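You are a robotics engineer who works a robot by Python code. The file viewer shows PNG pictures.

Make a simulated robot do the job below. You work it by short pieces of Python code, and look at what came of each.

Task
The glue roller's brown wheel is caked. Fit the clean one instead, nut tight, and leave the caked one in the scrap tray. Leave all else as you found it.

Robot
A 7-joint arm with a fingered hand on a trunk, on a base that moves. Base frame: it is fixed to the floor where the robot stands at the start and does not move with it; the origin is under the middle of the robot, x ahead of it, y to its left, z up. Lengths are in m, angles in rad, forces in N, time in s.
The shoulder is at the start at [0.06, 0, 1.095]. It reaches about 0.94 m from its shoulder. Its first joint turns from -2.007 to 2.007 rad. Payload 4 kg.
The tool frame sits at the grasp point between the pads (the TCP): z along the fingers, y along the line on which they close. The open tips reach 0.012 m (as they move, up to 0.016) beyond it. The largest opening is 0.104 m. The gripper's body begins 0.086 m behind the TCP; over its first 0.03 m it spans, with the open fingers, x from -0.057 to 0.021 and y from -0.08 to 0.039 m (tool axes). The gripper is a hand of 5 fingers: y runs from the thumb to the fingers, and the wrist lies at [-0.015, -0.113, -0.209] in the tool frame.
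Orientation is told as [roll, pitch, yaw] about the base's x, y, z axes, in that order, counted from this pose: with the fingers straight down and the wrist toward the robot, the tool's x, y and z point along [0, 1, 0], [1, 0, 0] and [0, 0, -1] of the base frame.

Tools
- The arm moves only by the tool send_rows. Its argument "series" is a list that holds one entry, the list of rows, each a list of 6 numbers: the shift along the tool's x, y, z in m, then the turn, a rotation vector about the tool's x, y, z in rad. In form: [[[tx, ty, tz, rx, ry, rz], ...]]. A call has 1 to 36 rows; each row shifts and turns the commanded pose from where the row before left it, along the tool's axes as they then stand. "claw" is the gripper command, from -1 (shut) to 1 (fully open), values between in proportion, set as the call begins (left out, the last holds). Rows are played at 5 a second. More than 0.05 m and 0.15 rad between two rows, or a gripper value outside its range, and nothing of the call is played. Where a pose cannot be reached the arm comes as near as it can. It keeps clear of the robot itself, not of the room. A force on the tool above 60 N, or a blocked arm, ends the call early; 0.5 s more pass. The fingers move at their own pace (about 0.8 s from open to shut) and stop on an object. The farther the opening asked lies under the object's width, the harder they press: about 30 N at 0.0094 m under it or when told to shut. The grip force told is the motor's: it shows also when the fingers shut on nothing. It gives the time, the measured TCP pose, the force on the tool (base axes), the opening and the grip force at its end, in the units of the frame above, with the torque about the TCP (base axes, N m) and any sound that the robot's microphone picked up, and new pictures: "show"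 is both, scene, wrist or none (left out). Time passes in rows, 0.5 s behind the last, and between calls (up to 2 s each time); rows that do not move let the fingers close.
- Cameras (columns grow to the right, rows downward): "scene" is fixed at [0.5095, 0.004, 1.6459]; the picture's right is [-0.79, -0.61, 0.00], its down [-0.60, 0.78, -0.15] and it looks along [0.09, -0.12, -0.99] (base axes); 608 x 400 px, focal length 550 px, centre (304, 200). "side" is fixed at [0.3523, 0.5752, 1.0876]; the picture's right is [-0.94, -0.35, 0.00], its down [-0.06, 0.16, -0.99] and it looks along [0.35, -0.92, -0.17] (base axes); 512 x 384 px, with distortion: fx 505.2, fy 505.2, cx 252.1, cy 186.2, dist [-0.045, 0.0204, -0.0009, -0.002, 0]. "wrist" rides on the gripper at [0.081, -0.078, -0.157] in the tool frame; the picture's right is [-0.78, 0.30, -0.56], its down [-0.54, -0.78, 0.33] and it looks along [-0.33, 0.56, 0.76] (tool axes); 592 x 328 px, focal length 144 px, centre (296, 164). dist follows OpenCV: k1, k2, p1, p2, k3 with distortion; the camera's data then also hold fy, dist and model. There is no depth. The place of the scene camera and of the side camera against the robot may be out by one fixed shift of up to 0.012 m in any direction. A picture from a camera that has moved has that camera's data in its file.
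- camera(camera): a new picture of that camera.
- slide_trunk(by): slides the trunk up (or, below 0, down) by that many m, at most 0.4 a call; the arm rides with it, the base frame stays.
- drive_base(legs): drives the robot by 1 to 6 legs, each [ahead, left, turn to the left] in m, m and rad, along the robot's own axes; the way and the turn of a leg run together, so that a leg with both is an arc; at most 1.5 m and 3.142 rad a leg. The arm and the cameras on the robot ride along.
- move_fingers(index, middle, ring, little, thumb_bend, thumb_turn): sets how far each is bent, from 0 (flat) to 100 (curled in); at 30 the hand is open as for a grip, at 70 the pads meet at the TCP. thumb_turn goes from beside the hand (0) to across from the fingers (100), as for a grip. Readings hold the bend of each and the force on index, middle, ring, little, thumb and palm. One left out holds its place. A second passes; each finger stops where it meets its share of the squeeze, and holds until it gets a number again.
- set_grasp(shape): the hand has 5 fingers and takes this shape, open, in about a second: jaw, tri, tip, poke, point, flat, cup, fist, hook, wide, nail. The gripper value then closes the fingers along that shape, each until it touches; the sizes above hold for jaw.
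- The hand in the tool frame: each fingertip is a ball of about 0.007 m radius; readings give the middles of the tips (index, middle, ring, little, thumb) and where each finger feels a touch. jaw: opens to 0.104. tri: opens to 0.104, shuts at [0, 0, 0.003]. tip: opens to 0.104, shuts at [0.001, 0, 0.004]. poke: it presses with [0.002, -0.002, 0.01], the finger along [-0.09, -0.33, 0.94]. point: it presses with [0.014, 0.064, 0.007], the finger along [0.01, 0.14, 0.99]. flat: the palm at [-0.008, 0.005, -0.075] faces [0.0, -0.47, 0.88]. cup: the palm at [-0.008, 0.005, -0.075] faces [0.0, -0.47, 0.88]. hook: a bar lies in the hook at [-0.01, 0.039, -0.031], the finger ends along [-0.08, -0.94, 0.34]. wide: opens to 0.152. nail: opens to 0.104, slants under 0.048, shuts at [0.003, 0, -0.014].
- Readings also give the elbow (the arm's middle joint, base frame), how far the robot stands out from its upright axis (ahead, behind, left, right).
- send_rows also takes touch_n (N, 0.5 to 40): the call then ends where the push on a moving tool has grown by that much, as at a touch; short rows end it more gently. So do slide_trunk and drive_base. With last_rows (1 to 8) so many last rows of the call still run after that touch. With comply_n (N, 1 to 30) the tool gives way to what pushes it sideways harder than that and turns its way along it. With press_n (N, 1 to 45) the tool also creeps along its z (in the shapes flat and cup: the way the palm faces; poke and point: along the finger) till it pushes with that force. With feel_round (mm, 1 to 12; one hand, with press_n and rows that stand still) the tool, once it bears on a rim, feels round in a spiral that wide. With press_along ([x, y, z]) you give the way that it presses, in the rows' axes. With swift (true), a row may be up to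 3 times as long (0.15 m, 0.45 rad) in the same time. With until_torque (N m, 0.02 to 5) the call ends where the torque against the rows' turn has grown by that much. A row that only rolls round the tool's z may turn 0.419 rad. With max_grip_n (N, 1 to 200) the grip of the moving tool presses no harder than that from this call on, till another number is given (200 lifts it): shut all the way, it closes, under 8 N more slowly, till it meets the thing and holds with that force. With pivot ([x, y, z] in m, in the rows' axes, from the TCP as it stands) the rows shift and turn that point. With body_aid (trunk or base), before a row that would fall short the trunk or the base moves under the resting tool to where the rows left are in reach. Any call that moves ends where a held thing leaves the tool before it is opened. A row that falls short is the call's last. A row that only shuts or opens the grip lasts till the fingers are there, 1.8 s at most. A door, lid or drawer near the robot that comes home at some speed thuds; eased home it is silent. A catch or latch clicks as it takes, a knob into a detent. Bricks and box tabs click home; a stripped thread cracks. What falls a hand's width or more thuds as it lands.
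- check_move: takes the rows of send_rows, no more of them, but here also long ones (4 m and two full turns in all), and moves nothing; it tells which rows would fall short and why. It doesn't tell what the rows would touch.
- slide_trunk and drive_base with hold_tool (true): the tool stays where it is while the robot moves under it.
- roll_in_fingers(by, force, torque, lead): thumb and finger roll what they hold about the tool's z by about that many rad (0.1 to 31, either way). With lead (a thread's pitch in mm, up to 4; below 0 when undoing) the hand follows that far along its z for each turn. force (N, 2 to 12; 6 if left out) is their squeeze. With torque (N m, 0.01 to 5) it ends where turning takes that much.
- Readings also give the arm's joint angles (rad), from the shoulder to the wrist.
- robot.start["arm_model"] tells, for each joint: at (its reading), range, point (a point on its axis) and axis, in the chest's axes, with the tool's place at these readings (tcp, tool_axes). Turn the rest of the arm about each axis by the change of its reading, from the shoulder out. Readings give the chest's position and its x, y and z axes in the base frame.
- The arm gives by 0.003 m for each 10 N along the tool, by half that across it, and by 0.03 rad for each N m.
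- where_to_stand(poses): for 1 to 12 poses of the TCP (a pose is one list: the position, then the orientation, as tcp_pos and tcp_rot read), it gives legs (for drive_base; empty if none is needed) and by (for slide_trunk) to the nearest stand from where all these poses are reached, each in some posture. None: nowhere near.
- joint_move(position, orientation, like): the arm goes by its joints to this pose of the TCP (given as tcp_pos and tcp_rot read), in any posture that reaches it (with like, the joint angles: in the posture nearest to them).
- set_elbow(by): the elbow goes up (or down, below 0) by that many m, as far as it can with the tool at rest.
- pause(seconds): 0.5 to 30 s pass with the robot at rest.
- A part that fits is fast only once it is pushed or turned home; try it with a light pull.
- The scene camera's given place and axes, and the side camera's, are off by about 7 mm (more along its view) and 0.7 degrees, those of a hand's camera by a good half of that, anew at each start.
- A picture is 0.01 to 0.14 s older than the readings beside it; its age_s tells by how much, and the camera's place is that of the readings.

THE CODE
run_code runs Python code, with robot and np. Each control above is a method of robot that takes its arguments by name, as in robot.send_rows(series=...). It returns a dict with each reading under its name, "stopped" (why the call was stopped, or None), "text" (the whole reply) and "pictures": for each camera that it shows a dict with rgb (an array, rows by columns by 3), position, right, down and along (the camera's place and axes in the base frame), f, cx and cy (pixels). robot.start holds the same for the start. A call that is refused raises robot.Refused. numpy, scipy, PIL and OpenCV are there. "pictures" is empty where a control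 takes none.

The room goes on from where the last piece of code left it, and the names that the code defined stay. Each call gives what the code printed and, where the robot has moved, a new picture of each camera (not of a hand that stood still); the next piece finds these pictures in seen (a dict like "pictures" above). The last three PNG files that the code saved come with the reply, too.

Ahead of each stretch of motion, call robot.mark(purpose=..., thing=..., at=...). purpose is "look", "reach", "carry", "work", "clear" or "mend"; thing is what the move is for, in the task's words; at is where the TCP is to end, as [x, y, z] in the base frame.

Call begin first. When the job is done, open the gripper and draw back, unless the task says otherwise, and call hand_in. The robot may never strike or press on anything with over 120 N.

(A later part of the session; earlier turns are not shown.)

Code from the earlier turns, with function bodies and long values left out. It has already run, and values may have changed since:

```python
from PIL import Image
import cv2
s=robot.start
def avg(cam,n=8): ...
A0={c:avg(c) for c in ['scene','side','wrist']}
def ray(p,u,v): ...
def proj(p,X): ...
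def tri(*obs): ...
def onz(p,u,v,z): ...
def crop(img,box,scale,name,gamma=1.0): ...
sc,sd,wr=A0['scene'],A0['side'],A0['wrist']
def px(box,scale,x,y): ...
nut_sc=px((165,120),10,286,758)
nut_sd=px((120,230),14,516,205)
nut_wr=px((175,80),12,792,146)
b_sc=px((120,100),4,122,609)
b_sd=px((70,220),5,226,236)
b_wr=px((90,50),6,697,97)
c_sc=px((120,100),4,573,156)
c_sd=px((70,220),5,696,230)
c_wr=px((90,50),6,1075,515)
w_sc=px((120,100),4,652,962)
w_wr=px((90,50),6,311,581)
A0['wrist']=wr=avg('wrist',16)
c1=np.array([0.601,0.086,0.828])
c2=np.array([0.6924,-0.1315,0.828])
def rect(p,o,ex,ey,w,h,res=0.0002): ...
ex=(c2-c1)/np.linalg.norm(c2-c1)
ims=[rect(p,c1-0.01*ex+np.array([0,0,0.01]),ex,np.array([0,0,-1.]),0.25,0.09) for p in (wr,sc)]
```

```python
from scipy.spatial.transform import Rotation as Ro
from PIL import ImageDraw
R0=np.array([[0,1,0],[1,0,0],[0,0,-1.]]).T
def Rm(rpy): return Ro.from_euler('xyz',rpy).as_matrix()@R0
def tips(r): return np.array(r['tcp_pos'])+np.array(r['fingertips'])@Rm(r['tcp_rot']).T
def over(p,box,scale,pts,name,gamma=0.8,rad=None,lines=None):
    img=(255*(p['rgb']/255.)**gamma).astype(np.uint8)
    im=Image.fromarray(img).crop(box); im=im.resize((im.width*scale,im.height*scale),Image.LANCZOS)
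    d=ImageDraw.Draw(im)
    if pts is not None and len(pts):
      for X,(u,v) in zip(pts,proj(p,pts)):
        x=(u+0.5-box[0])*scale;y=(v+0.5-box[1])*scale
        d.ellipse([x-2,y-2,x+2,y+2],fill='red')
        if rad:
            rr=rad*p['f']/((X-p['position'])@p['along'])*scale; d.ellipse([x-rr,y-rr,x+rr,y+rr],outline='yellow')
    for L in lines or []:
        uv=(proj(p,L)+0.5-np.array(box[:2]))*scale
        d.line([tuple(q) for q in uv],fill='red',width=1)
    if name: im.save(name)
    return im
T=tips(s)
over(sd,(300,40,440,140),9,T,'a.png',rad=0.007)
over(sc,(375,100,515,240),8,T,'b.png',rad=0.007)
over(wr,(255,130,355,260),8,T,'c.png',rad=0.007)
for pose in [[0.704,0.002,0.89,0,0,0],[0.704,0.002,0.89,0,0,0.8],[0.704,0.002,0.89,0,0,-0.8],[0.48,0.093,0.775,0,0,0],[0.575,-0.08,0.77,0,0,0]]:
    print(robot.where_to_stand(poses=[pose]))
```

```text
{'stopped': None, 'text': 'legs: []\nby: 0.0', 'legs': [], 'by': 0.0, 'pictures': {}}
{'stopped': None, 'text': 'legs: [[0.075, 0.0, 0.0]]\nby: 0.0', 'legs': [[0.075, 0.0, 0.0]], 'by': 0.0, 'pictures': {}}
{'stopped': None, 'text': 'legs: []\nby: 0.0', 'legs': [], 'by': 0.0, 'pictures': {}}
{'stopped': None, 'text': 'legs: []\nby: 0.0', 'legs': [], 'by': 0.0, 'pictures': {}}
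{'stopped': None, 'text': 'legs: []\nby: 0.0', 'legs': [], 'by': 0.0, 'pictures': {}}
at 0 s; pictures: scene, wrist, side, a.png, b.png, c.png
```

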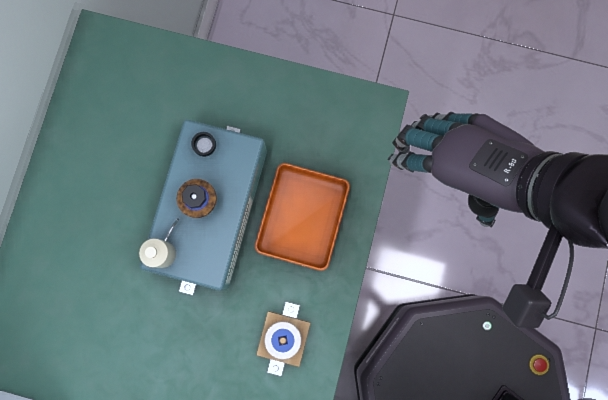

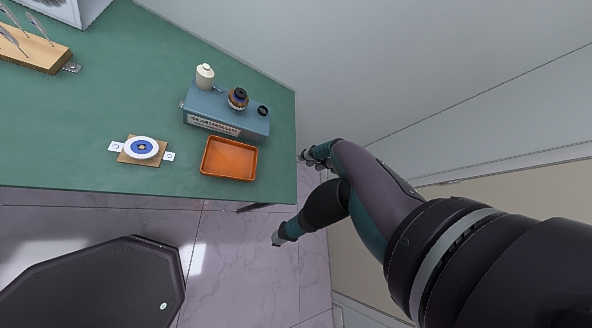

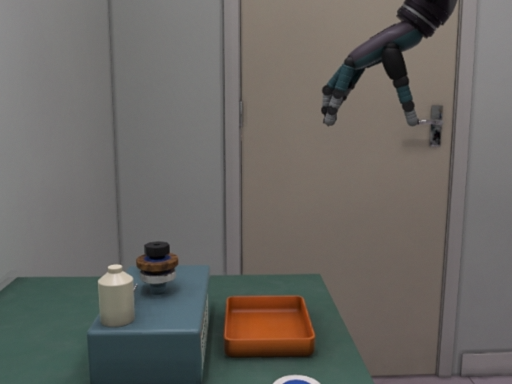

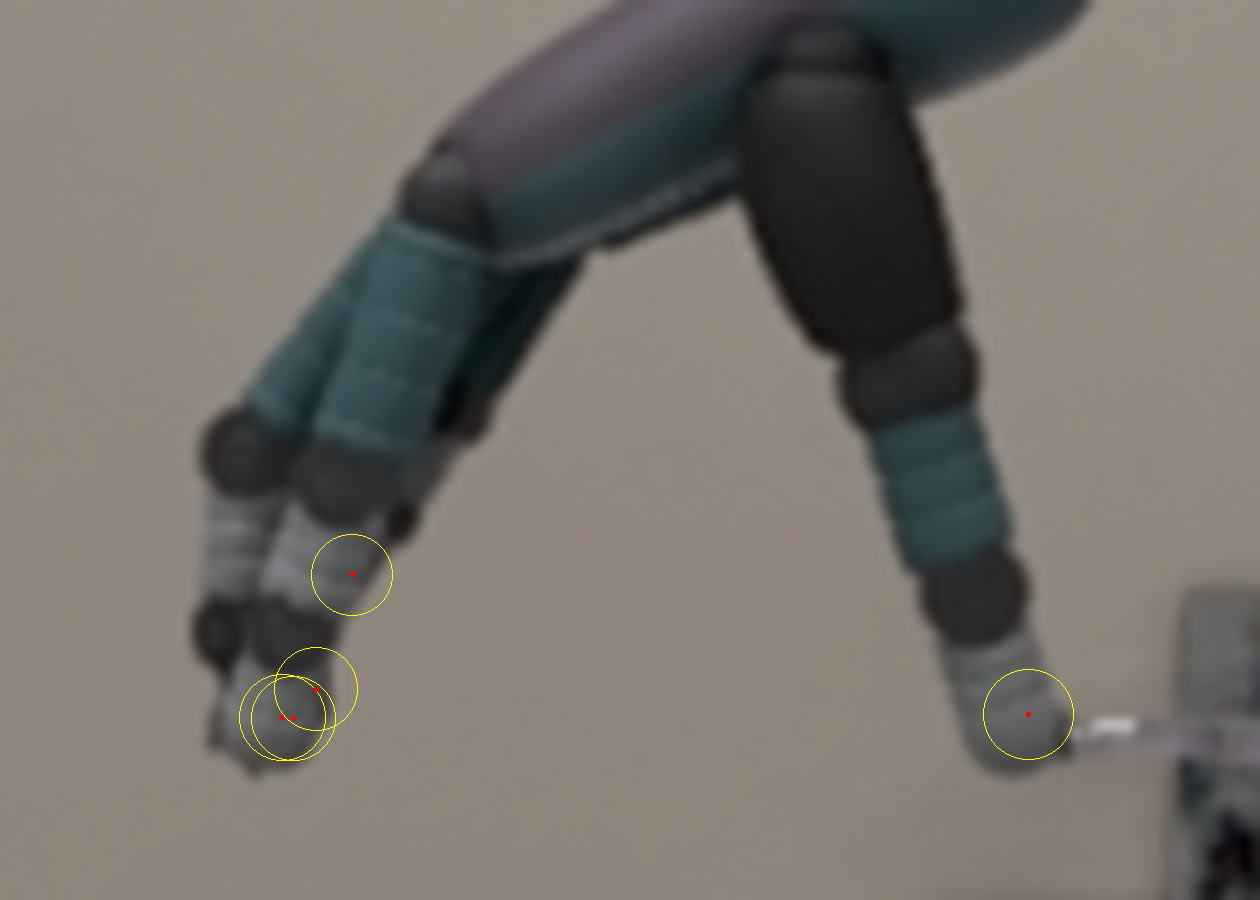

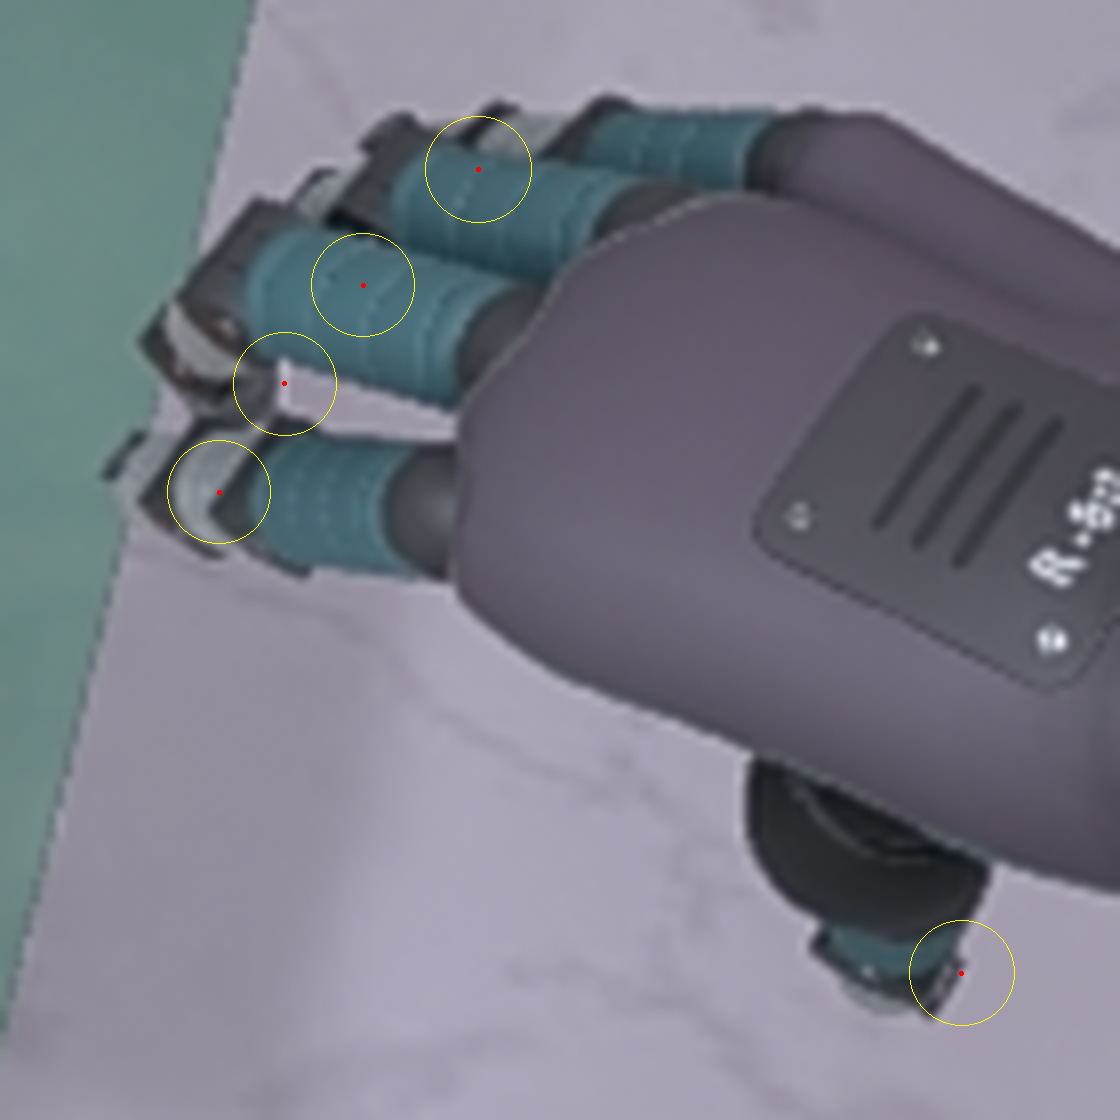

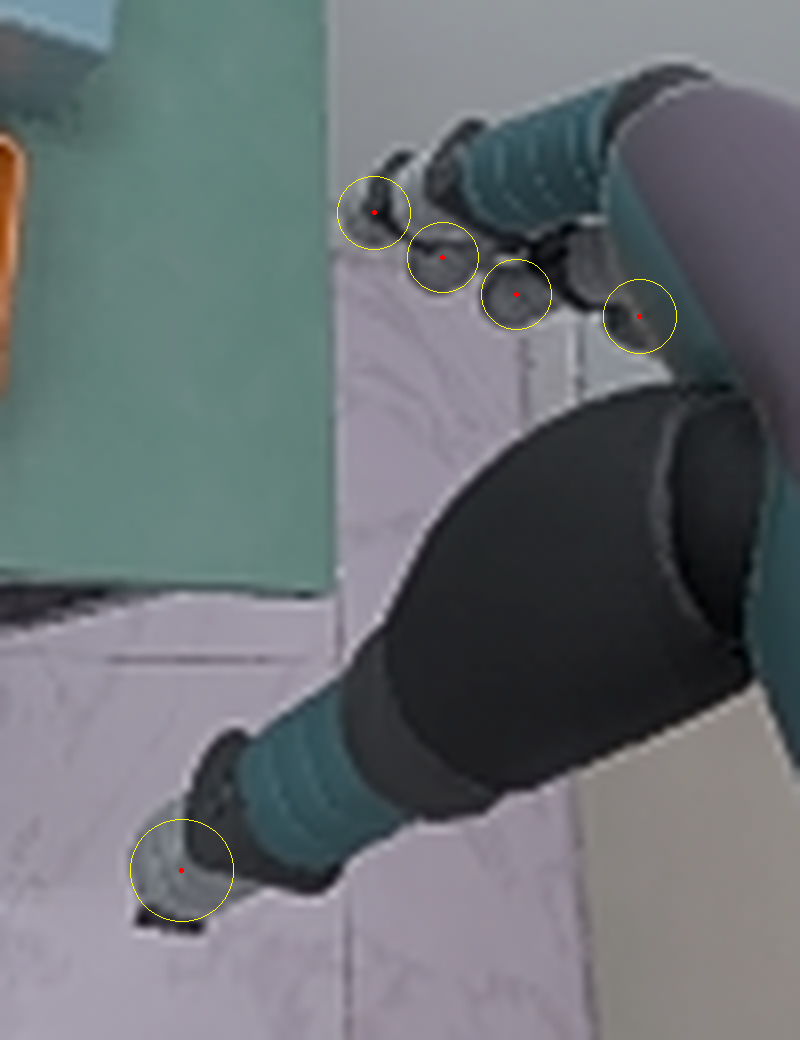

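```python
from scipy.interpolate import PchipInterpolator, CubicSpline
last=dict(s)
LOG=[]
def show(r,keys=('clock','tcp_pos','tcp_rot','contact_force','torque','finger_gap','gripper_force','finger forces','stopped')):
    print({k:r.get(k) for k in keys})
def upd(r):
    global last
    last=r; LOG.append({k:v for k,v in r.items() if k!='pictures'}); return r
def rows_from(poses,start=None):
    p,R=(np.array(last['tcp_pos']),Rm(last['tcp_rot'])) if start is None else start
    rows=[]
    for q,Q in poses:
        rows.append([*(R.T@(q-p)),*Ro.from_matrix(R.T@Q).as_rotvec()]); p,R=q,Q
    return [[float(x) for x in r] for r in rows]
def path(wps,step=0.035,rstep=0.11,n=None,start=None):
    p0=np.r_[last['tcp_pos'],last['tcp_rot']] if start is None else np.array(start)
    W=np.vstack([p0]+[np.array(w,float) for w in wps])
    d=np.maximum(np.linalg.norm(np.diff(W[:,:3],axis=0),axis=1)/step,np.linalg.norm(np.diff(W[:,3:],axis=0),axis=1)/rstep)+1e-6
    t=np.r_[0,np.cumsum(d)]
    f=PchipInterpolator(t,W) if len(W)>2 else (lambda x: W[0]+(W[1]-W[0])*np.array(x)[:,None]/t[-1])
    n=n or max(2,int(np.ceil(t[-1]*1.3))+1)
    x=np.linspace(0,1,2001); v=np.minimum(1,np.minimum(x,1-x)/0.22+0.02); c=np.r_[0,np.cumsum((v[1:]+v[:-1])/2)]; c/=c[-1]
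    S=np.interp(np.arange(1,n+1)/n,x,c)*t[-1]
    Q=f(S)
    return rows_from([(q[:3],Rm(q[3:])) for q in Q],start=(p0[:3],Rm(p0[3:])))
def go(wps,step=0.035,rstep=0.11,n=None,start=None,**kw):
    rows=path(wps,step,rstep,n,start)
    r=upd(robot.send_rows(series=[rows],**kw)); show(r); return r
def claw(gap): return 2*gap/0.104-1
print(robot.check_move(series=[path([[0.55,-0.085,0.93,0,0,0],[0.70,0,0.93,0,0,0],[0.70,0,0.89,0,0,0]])])['text'])
robot.mark(purpose='reach',thing='nut',at=[0.70,0.0,0.89])
r=upd(robot.set_grasp(shape='tip')); print(r['text'])
r=go([[0.55,-0.075,0.94,0,0,0]],claw=claw(0.06)); print(r['text'])
A1={c:avg(c) for c in ['scene','side','wrist']}; r1=r
ims=[rect(p,c1-0.01*ex+np.array([0,0,0.01]),ex,np.array([0,0,-1.]),0.25,0.09) for p in (A1['wrist'],)]
Image.fromarray(np.vstack(ims)).save('a.png')
```

```text
every row is in reach
fingertips at the last pose, as now bent (base frame): [[0.758, 0.006, 0.888], [0.759, -0.011, 0.887], [0.759, -0.028, 0.891], [0.757, -0.043, 0.91], [0.641, 0.0, 0.889]]
clock: 0.9
tcp_pos: [0.4475, -0.172, 1.0658]
tcp_rot: [0.0, 0.002, 0.0]
contact_force: [-0.2, 0.6, 0.8]
torque: [-0.01, 0.02, 0.02]
finger_gap: 0.1031
gripper_force: 0.0
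shape: tip
bend: [31.0, 90.0, 92.0, 92.0, 30.0, 97.0]
finger forces: [0.0, 0.0, 0.0, 0.1, 0.0, 0.1]
fingertips: [[0.0001, 0.0584, 0.0031], [-0.0096, -0.0051, -0.0414], [-0.0251, -0.0084, -0.0498], [-0.0357, -0.0085, -0.0556], [0.0001, -0.0592, 0.0019]]
joint angles: [1.88, 0.445, 1.548, 2.002, -0.332, 0.538, -0.241]
elbow: [0.0152, -0.1455, 1.4124]
trunk travel left (down, up): [-0.675, 0.315]
robot x, y, heading: [0.0028, 0.0002, 0.001]
stands out: [0.515, 0.276, 0.276, 0.276]
chest position: [0.0004, -0.0005, 1.0946]
chest axes: [[1.0, 0.0, -0.0005], [0.0, 1.0, 0.0002], [0.0005, -0.0002, 1.0]]
{'clock': 4.0, 'tcp_pos': [0.5497, -0.0758, 0.9412], 'tcp_rot': [0.0, 0.004, 0.0], 'contact_force': [-0.7, 0.0, -0.3], 'torque': [0.07, -0.02, 0.0], 'finger_gap': 0.0587, 'gripper_force': 0.1, 'finger forces': [0.0, 0.0, 0.0, 0.1, 0.1, 0.0], 'stopped': None}
clock: 4.0
tcp_pos: [0.5497, -0.0758, 0.9412]
tcp_rot: [0.0, 0.004, 0.0]
contact_force: [-0.7, 0.0, -0.3]
torque: [0.07, -0.02, 0.0]
finger_gap: 0.0587
gripper_force: 0.1
shape: tip
bend: [47.0, 93.0, 95.0, 96.0, 48.0, 100.0]
finger forces: [0.0, 0.0, 0.0, 0.1, 0.1, 0.0]
fingertips: [[-0.0009, 0.0366, 0.0038], [-0.0085, -0.0034, -0.047], [-0.0245, -0.0077, -0.0551], [-0.0372, -0.0079, -0.061], [0.0002, -0.038, 0.0026]]
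joint angles: [0.672, 0.503, 0.529, 1.958, -0.634, 0.134, 0.325]
elbow: [0.1926, -0.1056, 1.4031]
joints allow a turn about the tool's z of: [3.491, -3.316]
trunk travel left (down, up): [-0.675, 0.315]
robot x, y, heading: [0.0028, 0.0002, 0.001]
stands out: [0.606, 0.276, 0.276, 0.276]
chest position: [0.0006, 0.0008, 1.0943]
chest axes: [[1.0, 0.0, -0.0012], [0.0, 1.0, -0.0001], [0.0012, 0.0001, 1.0]]
at 4 s; pictures: scene, wrist, side, a.png
```

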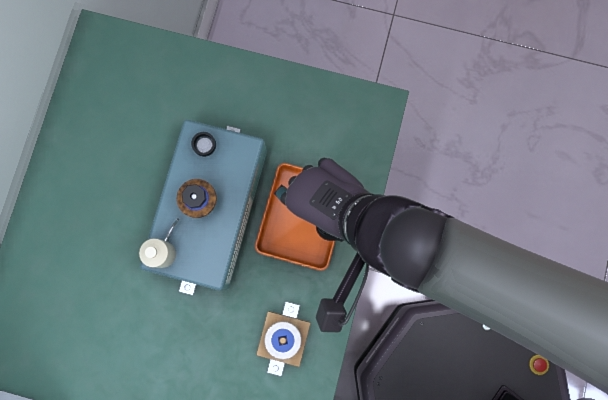

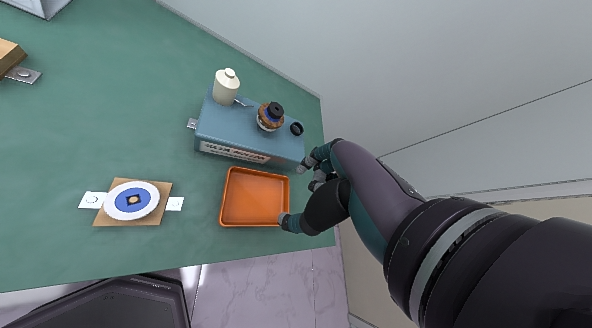

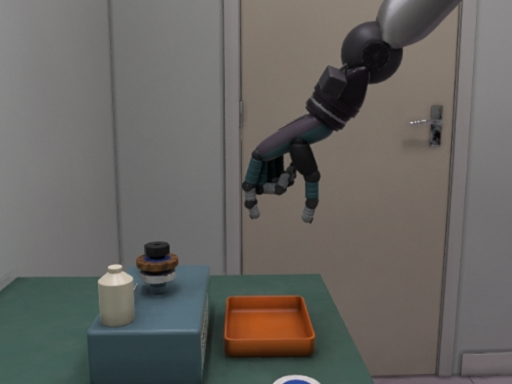

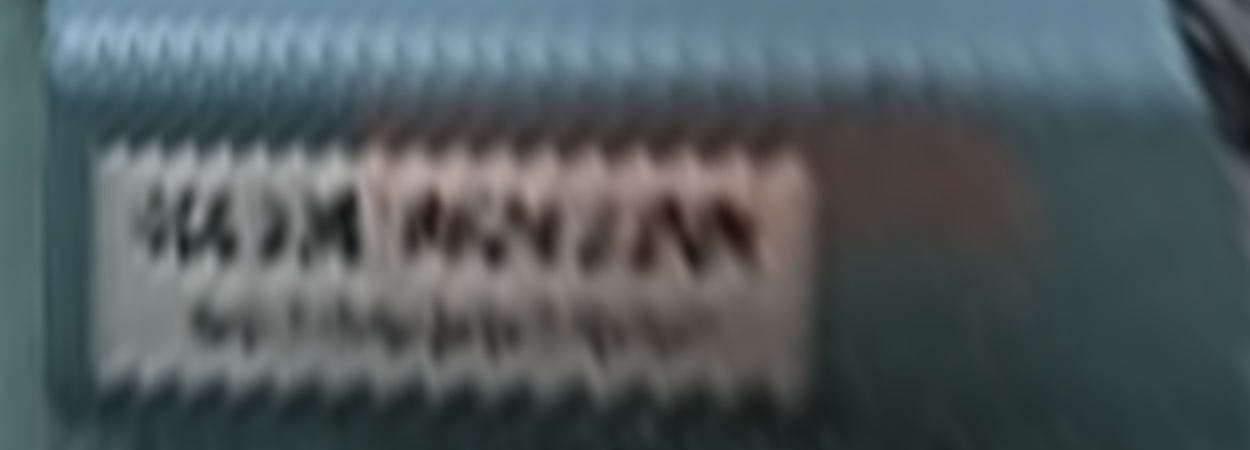

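```python
T=tips(r1)
over(A1['side'],(235,170,330,235),13,T[[0,4]],'a.png',rad=0.007)
over(A1['wrist'],(180,60,340,240),7,np.vstack([T[[0,4]],[0.7043,0.0023,0.8972]]),'b.png',rad=0.007)
over(A1['wrist'],(70,165,195,235),10,[[0.4816,0.0931,0.7875]],'c.png',gamma=1.2)
```

```text
at 4 s; pictures: a.png, b.png, c.png
```

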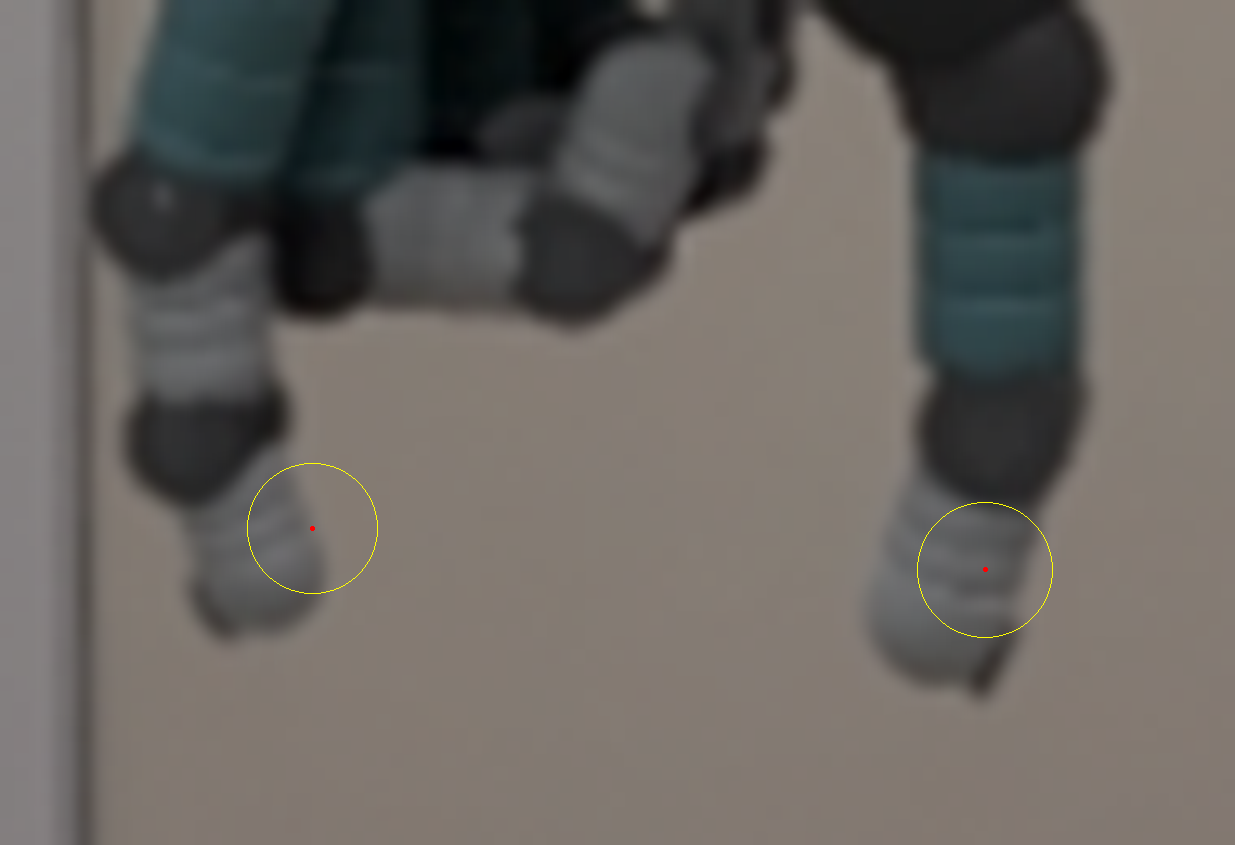

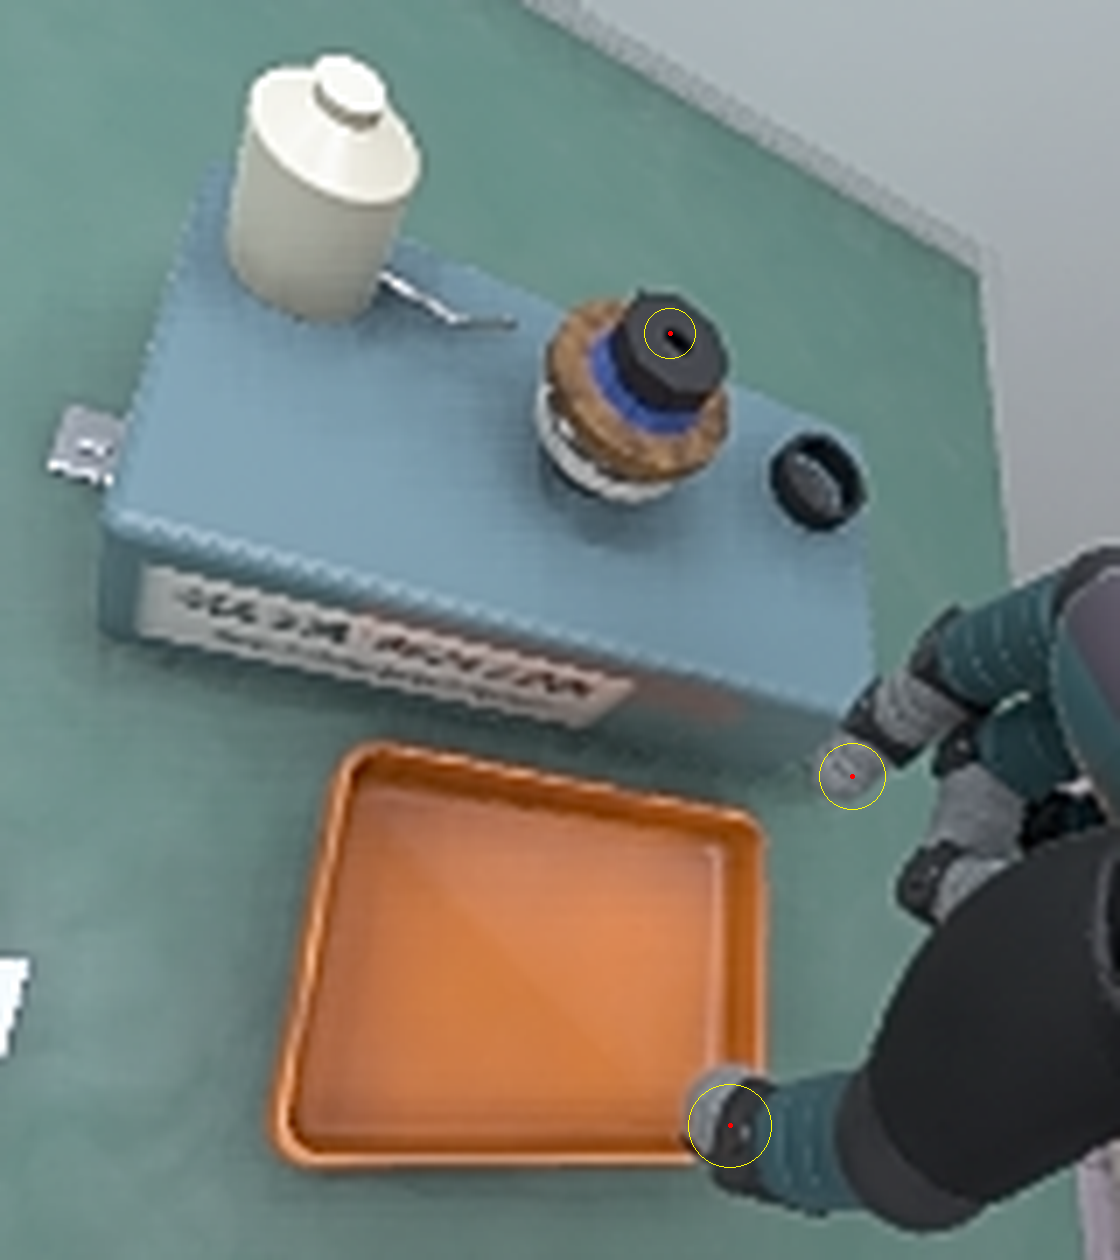

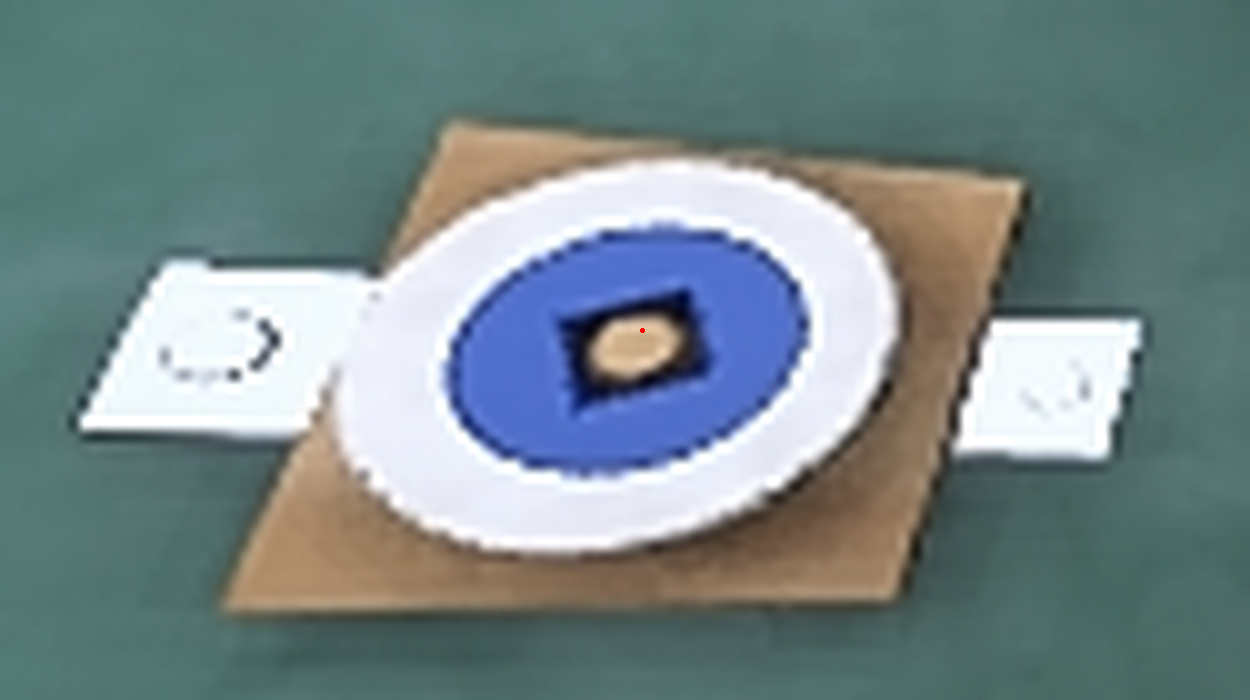

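```python
from scipy.optimize import least_squares
def corr(p,x):
    q=dict(p); C=np.stack([p['right'],p['down'],p['along']],1)
    U,_,Vt=np.linalg.svd(C); C=U@Vt
    q['position']=np.array(p['position'])+C@x[:3]; C2=C@Ro.from_rotvec(x[3:6]).as_matrix()
    q['right'],q['down'],q['along']=C2.T; return q
OBS=[] # cam name, pic, point (name or xyz), uv, sigma
def ob(cam,p,pt,uv,sig=0.5): OBS.append((cam,p,pt,np.array(uv,float),sig))
T0=tips(s);T1=tips(r1); w1=A1['wrist']
ob('side',sd,T0[4],px((300,40),9,1013,729),0.7); ob('side',sd,T0[0],px((300,40),9,272,729),1.2)
ob('side',sd,T1[0],px((235,170),13,259,572),0.7); ob('side',sd,T1[4],px((235,170),13,935,619),0.7)
ob('scene',sc,T0[0],px((375,100),8,160,487),2); ob('scene',sc,T0[4],px((375,100),8,885,965),1.5)
for i,uv in [(4,(183,858)),(0,(378,207)),(1,(445,252)),(2,(520,290))]: ob('wrist',wr,T0[i],px((255,130),8,*uv),1.0)
ob('wrist',w1,T1[0],px((180,60),7,853,765),0.8); ob('wrist',w1,T1[4],px((180,60),7,727,1108),0.8)
ob('scene',sc,'nut',nut_sc,.4);ob('side',sd,'nut',nut_sd,.4);ob('wrist',wr,'nut',nut_wr,.4);ob('wrist',w1,'nut',px((180,60),7,676,339),.4)
ob('scene',sc,'bot',b_sc,.4);ob('side',sd,'bot',b_sd,.4);ob('wrist',wr,'bot',b_wr,.4);ob('wrist',w1,'bot',px((180,60),7,351,86),.4)
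for n,a,b,c in [('peg',(395,546),(583,308),(634,346)),('s1',(219,199),(953,238),(1027,180)),('s2',(727,339),(822,590),(897,598)),('s3',(591,863),(230,498),(218,610)),('s4',(79,718),(412,122),(450,120)),
  ('t1',(424,78),(918,362),(992,319)),('t2',(603,122),(1060,395),(1144,319)),('t3',(380,977),(100,345),(76,430)),('t4',(203,931),(175,222),(168,262))]:
    if n in('t1',): # far tab: outer corners only
        ob('scene',sc,n,px((250,295),12,*a));ob('wrist',wr,n,px((100,125),14,1060,395));ob('wrist',w1,n,px((70,165),10,1144,319)); continue
    if n=='t2':
        ob('scene',sc,n,px((250,295),12,*a));ob('wrist',wr,n,px((100,125),14,1022,505));ob('wrist',w1,n,px((70,165),10,1108,460)); continue
    ob('scene',sc,n,px((250,295),12,*a));ob('wrist',wr,n,px((100,125),14,*b));ob('wrist',w1,n,px((70,165),10,*c))
ob('scene',sc,'tc',(408.3,90.3),.7);ob('side',sd,'tc',px((70,220),5,1250,269),.7);ob('wrist',wr,'tc',px((255,130),8,333,595),.7);ob('wrist',w1,'tc',(335,245),1.2)
ob('scene',sc,'c1',px((120,100),4,408,757),1.2);ob('side',sd,'c1',px((70,220),5,648,555),1.2);ob('wrist',wr,'c1',px((90,50),6,558,345),1);ob('wrist',w1,'c1',px((180,60),7,108,515),1)
ob('scene',sc,'btn',px((165,120),10,386,238),.6);ob('wrist',wr,'btn',px((175,80),12,1056,364),.8);ob('wrist',w1,'btn',px((180,60),7,821,478),.8)
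CI={'scene':0,'side':1,'wrist':2}
def BA(verbose=True):
    global CX,PT
    names=sorted({o[2] for o in OBS if isinstance(o[2],str)})
    X0=[tri(*[(o[1],*o[3]) for o in OBS if isinstance(o[2],str) and o[2]==n])[0] for n in names]
    def res(x):
        out=[]
        for cam,p,pt,uv,sig in OBS:
            X=x[18+3*names.index(pt):][:3] if isinstance(pt,str) else pt
            out+=list((proj(corr(p,x[6*CI[cam]:][:6]),X)[0]-uv)/sig)
        pri=np.r_[[.007]*3,[.009]*3,[.007]*3,[.009]*3,[.003]*3,[.006]*3]
        return np.r_[out,x[:18]/pri]
    sol=least_squares(res,np.r_[np.zeros(18),np.ravel(X0)],loss='soft_l1',x_scale=0.01)
    x=sol.x; CX={c:x[6*i:6*i+6] for c,i in CI.items()}; PT={n:x[18+3*i:21+3*i] for i,n in enumerate(names)}
    cov=np.linalg.inv(sol.jac.T@sol.jac); sd_=np.sqrt(np.diag(cov))
    if verbose:
        for c in CX: print(c,CX[c].round(4))
        for i,n in enumerate(names): print(n,PT[n].round(4),sd_[18+3*i:21+3*i].round(4))
        rr=res(x)
        print([(o[0],o[2] if isinstance(o[2],str) else 'tip',(rr[2*i:2*i+2]*o[4]).round(1).tolist()) for i,o in enumerate(OBS) if np.abs(rr[2*i:2*i+2]).max()>1.5])
BA()
```

```text
scene [ 0.0067 -0.0009 -0.0033 -0.003   0.0003  0.0071]
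side [ 0.0062 -0.0032  0.0098  0.0006 -0.0009 -0.0012]
wrist [-0.0021  0.0009 -0.0022 -0.004   0.0123 -0.0026]
bot [0.6963 0.0937 0.9   ] [0.0013 0.0012 0.0016]
btn [ 0.7488 -0.0725  0.8499] [0.0022 0.0015 0.0037]
c1 [0.5956 0.0817 0.8334] [0.0015 0.0015 0.0022]
nut [ 0.6981 -0.0018  0.9015] [0.0012 0.0012 0.0014]
peg [0.4781 0.0901 0.7881] [0.0012 0.0015 0.0041]
s1 [0.5232 0.0703 0.769 ] [0.0012 0.0014 0.0044]
s2 [0.4594 0.0447 0.7646] [0.0012 0.0014 0.0048]
s3 [0.4334 0.1082 0.7675] [0.0013 0.0016 0.0039]
s4 [0.497  0.1338 0.7696] [0.0013 0.0017 0.0039]
t1 [0.5114 0.0425 0.7579] [0.0013 0.0014 0.005 ]
t2 [0.4887 0.0326 0.7619] [0.0012 0.0013 0.0049]
t3 [0.4464 0.1369 0.7621] [0.0013 0.0018 0.0039]
t4 [0.4679 0.1466 0.7595] [0.0013 0.0018 0.0038]
tc [ 0.5567 -0.3609  0.7603] [0.0019 0.0031 0.0032]
[('scene', 'tip', [2.3, -1.2])]
at 4 s; pictures: none, as the robot has not moved
```

```python
r=go([[0.66,-0.012,0.94,0,0,0.02],[0.698,-0.002,0.925,0,0,0.025]],claw=claw(0.052)); r2=r
A2={c:avg(c) for c in ['scene','side','wrist']}
T=tips(r); print(T[[0,4]], r['joint angles'])
def C(A,c): return corr(A[c],CX[c])
def circ(c,rad,n=48,ph=0):
    t=np.linspace(0,2*np.pi,n+1)+ph; return np.array(c)+rad*np.stack([np.cos(t),np.sin(t),0*t],1)
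over(C(A2,'side'),(115,195,205,300),11,np.vstack([T[[0,4]],PT['nut']]),'a.png',rad=0.007,gamma=0.6)
over(C(A2,'wrist'),(250,140,350,240),11,np.vstack([T[[0,4]],PT['nut']]),'b.png',rad=0.007,gamma=0.6,lines=[circ(PT['nut'],0.017,8,np.radians(24))])
over(C(A2,'scene'),(150,150,260,240),10,np.vstack([T[[0,4]],PT['nut']]),'c.png',rad=0.007,gamma=0.6)
```

```text
{'clock': 6.2, 'tcp_pos': [0.699, -0.001, 0.9251], 'tcp_rot': [0.002, -0.004, 0.025], 'contact_force': [0.2, 0.1, -0.9], 'torque': [-0.05, -0.02, 0.03], 'finger_gap': 0.0513, 'gripper_force': 0.2, 'finger forces': [0.0, 0.0, 0.0, 0.0, 0.0, 0.1], 'stopped': None}
[[ 7.32001797e-01  3.40817257e-05  9.20832444e-01]
 [ 6.65625841e-01 -1.92815691e-03  9.21766232e-01]] [0.307, 0.81, 0.41, 1.447, -0.681, 0.332, 0.442]
at 6 s; pictures: scene, wrist, side, a.png, b.png, c.png
```

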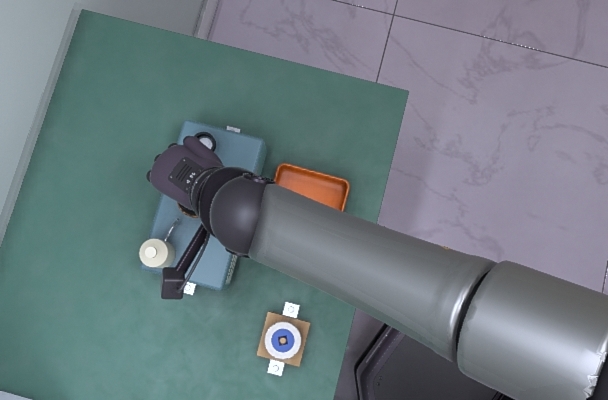

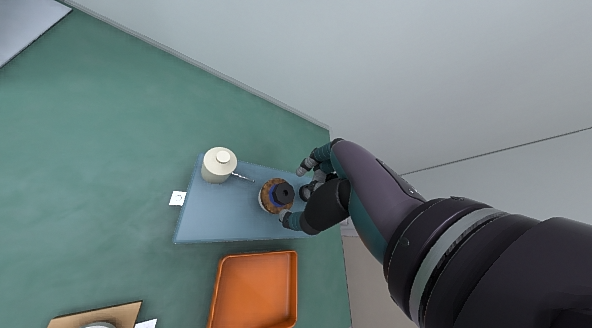

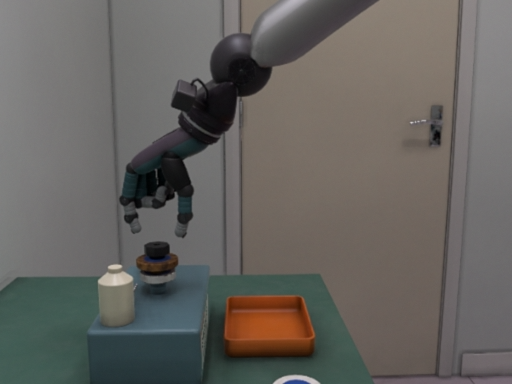

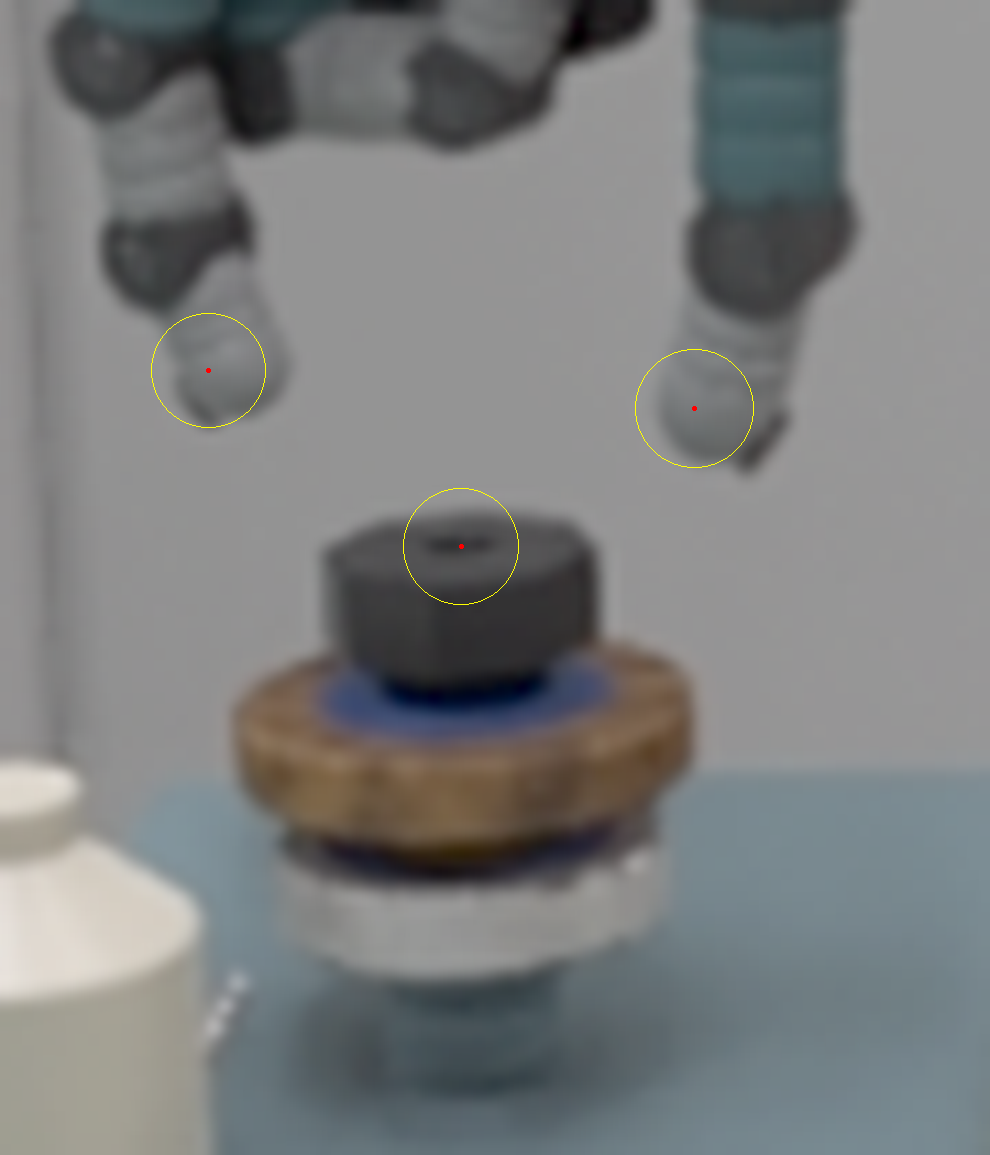

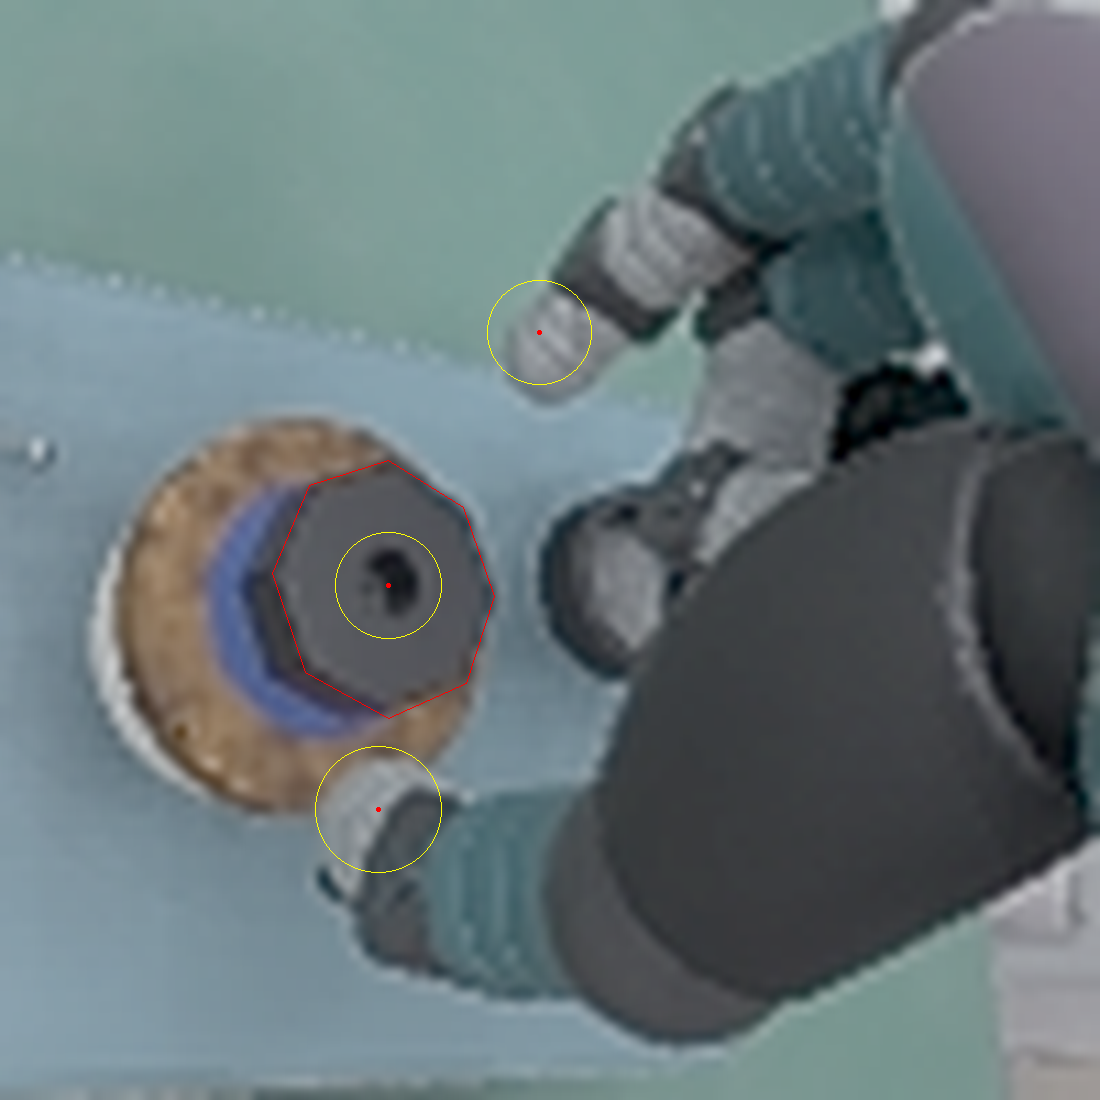

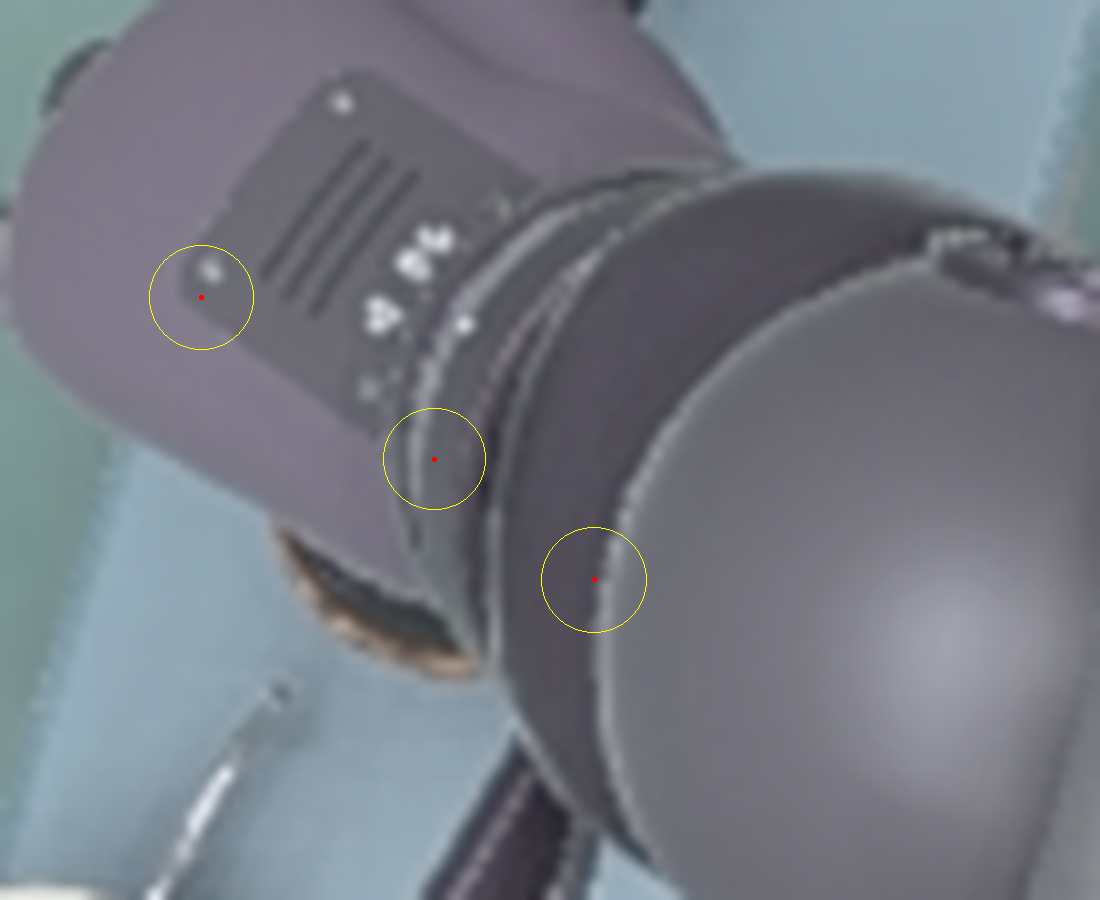

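```python
T2=tips(r2); w2=A2['wrist']
ob('side',sd,T2[0],px((115,195),11,231,363),0.5); ob('side',sd,T2[4],px((115,195),11,717,404),0.5)
ob('wrist',w2,T2[0],px((250,140),11,553,352),0.8); ob('wrist',w2,T2[4],px((250,140),11,381,815),0.8)
ob('wrist',w2,'nut',px((250,140),11,385,585),.4)
BA()
over(C(A2,'wrist'),(160,135,320,260),8,[PT['bot'],PT['c1'],PT['btn'],PT['nut']],'a.png',gamma=1.0)
over(C(A2,'wrist'),(30,285,170,328),9,[PT[k] for k in ['s1','s4','t1','peg']],'b.png',gamma=1.0)
N=PT['nut']
L=[circ(N,0.017,8,np.radians(24)),circ(N-[0,0,0.013],0.017,8,np.radians(24)),circ(N-[0,0,0.019],0.028),circ(N-[0,0,0.029],0.028),circ(N-[0,0,0.038],0.024),circ(N-[0,0,0.049],0.024),circ(N-[0,0,0.069],0.010)]
over(C(A2,'side'),(125,232,190,300),16,[N],'c.png',gamma=0.6,lines=L)
```

```text
scene [ 0.0059 -0.0006 -0.006  -0.0024  0.0001  0.0065]
side [ 0.0068 -0.0034  0.0051 -0.     -0.0032 -0.0019]
wrist [-0.0024 -0.     -0.0024 -0.0044  0.0121 -0.003 ]
bot [0.6978 0.095  0.899 ] [0.001  0.001  0.0009]
btn [ 0.7505 -0.072   0.8488] [0.002  0.0013 0.0035]
c1 [0.5965 0.0828 0.8321] [0.0014 0.0014 0.0019]
nut [ 0.6994 -0.001   0.9006] [0.0008 0.0009 0.0008]
peg [0.4785 0.091  0.7876] [0.001  0.0015 0.0039]
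s1 [0.5238 0.0713 0.7683] [0.0011 0.0014 0.0042]
s2 [0.4598 0.0455 0.7644] [0.001  0.0014 0.0047]
s3 [0.4337 0.1091 0.7671] [0.0011 0.0016 0.0037]
s4 [0.4975 0.1349 0.7688] [0.001  0.0017 0.0036]
t1 [0.5119 0.0434 0.7572] [0.0011 0.0013 0.0048]
t2 [0.4891 0.0334 0.7615] [0.001  0.0013 0.0048]
t3 [0.4467 0.138  0.7615] [0.0011 0.0018 0.0037]
t4 [0.4682 0.1477 0.7588] [0.0011 0.0018 0.0036]
tc [ 0.5578 -0.362   0.7587] [0.0018 0.0028 0.003 ]
[('side', 'tip', [-0.8, -0.1]), ('wrist', 'tip', [-1.0, -1.2])]
at 6 s; pictures: a.png, b.png, c.png
```

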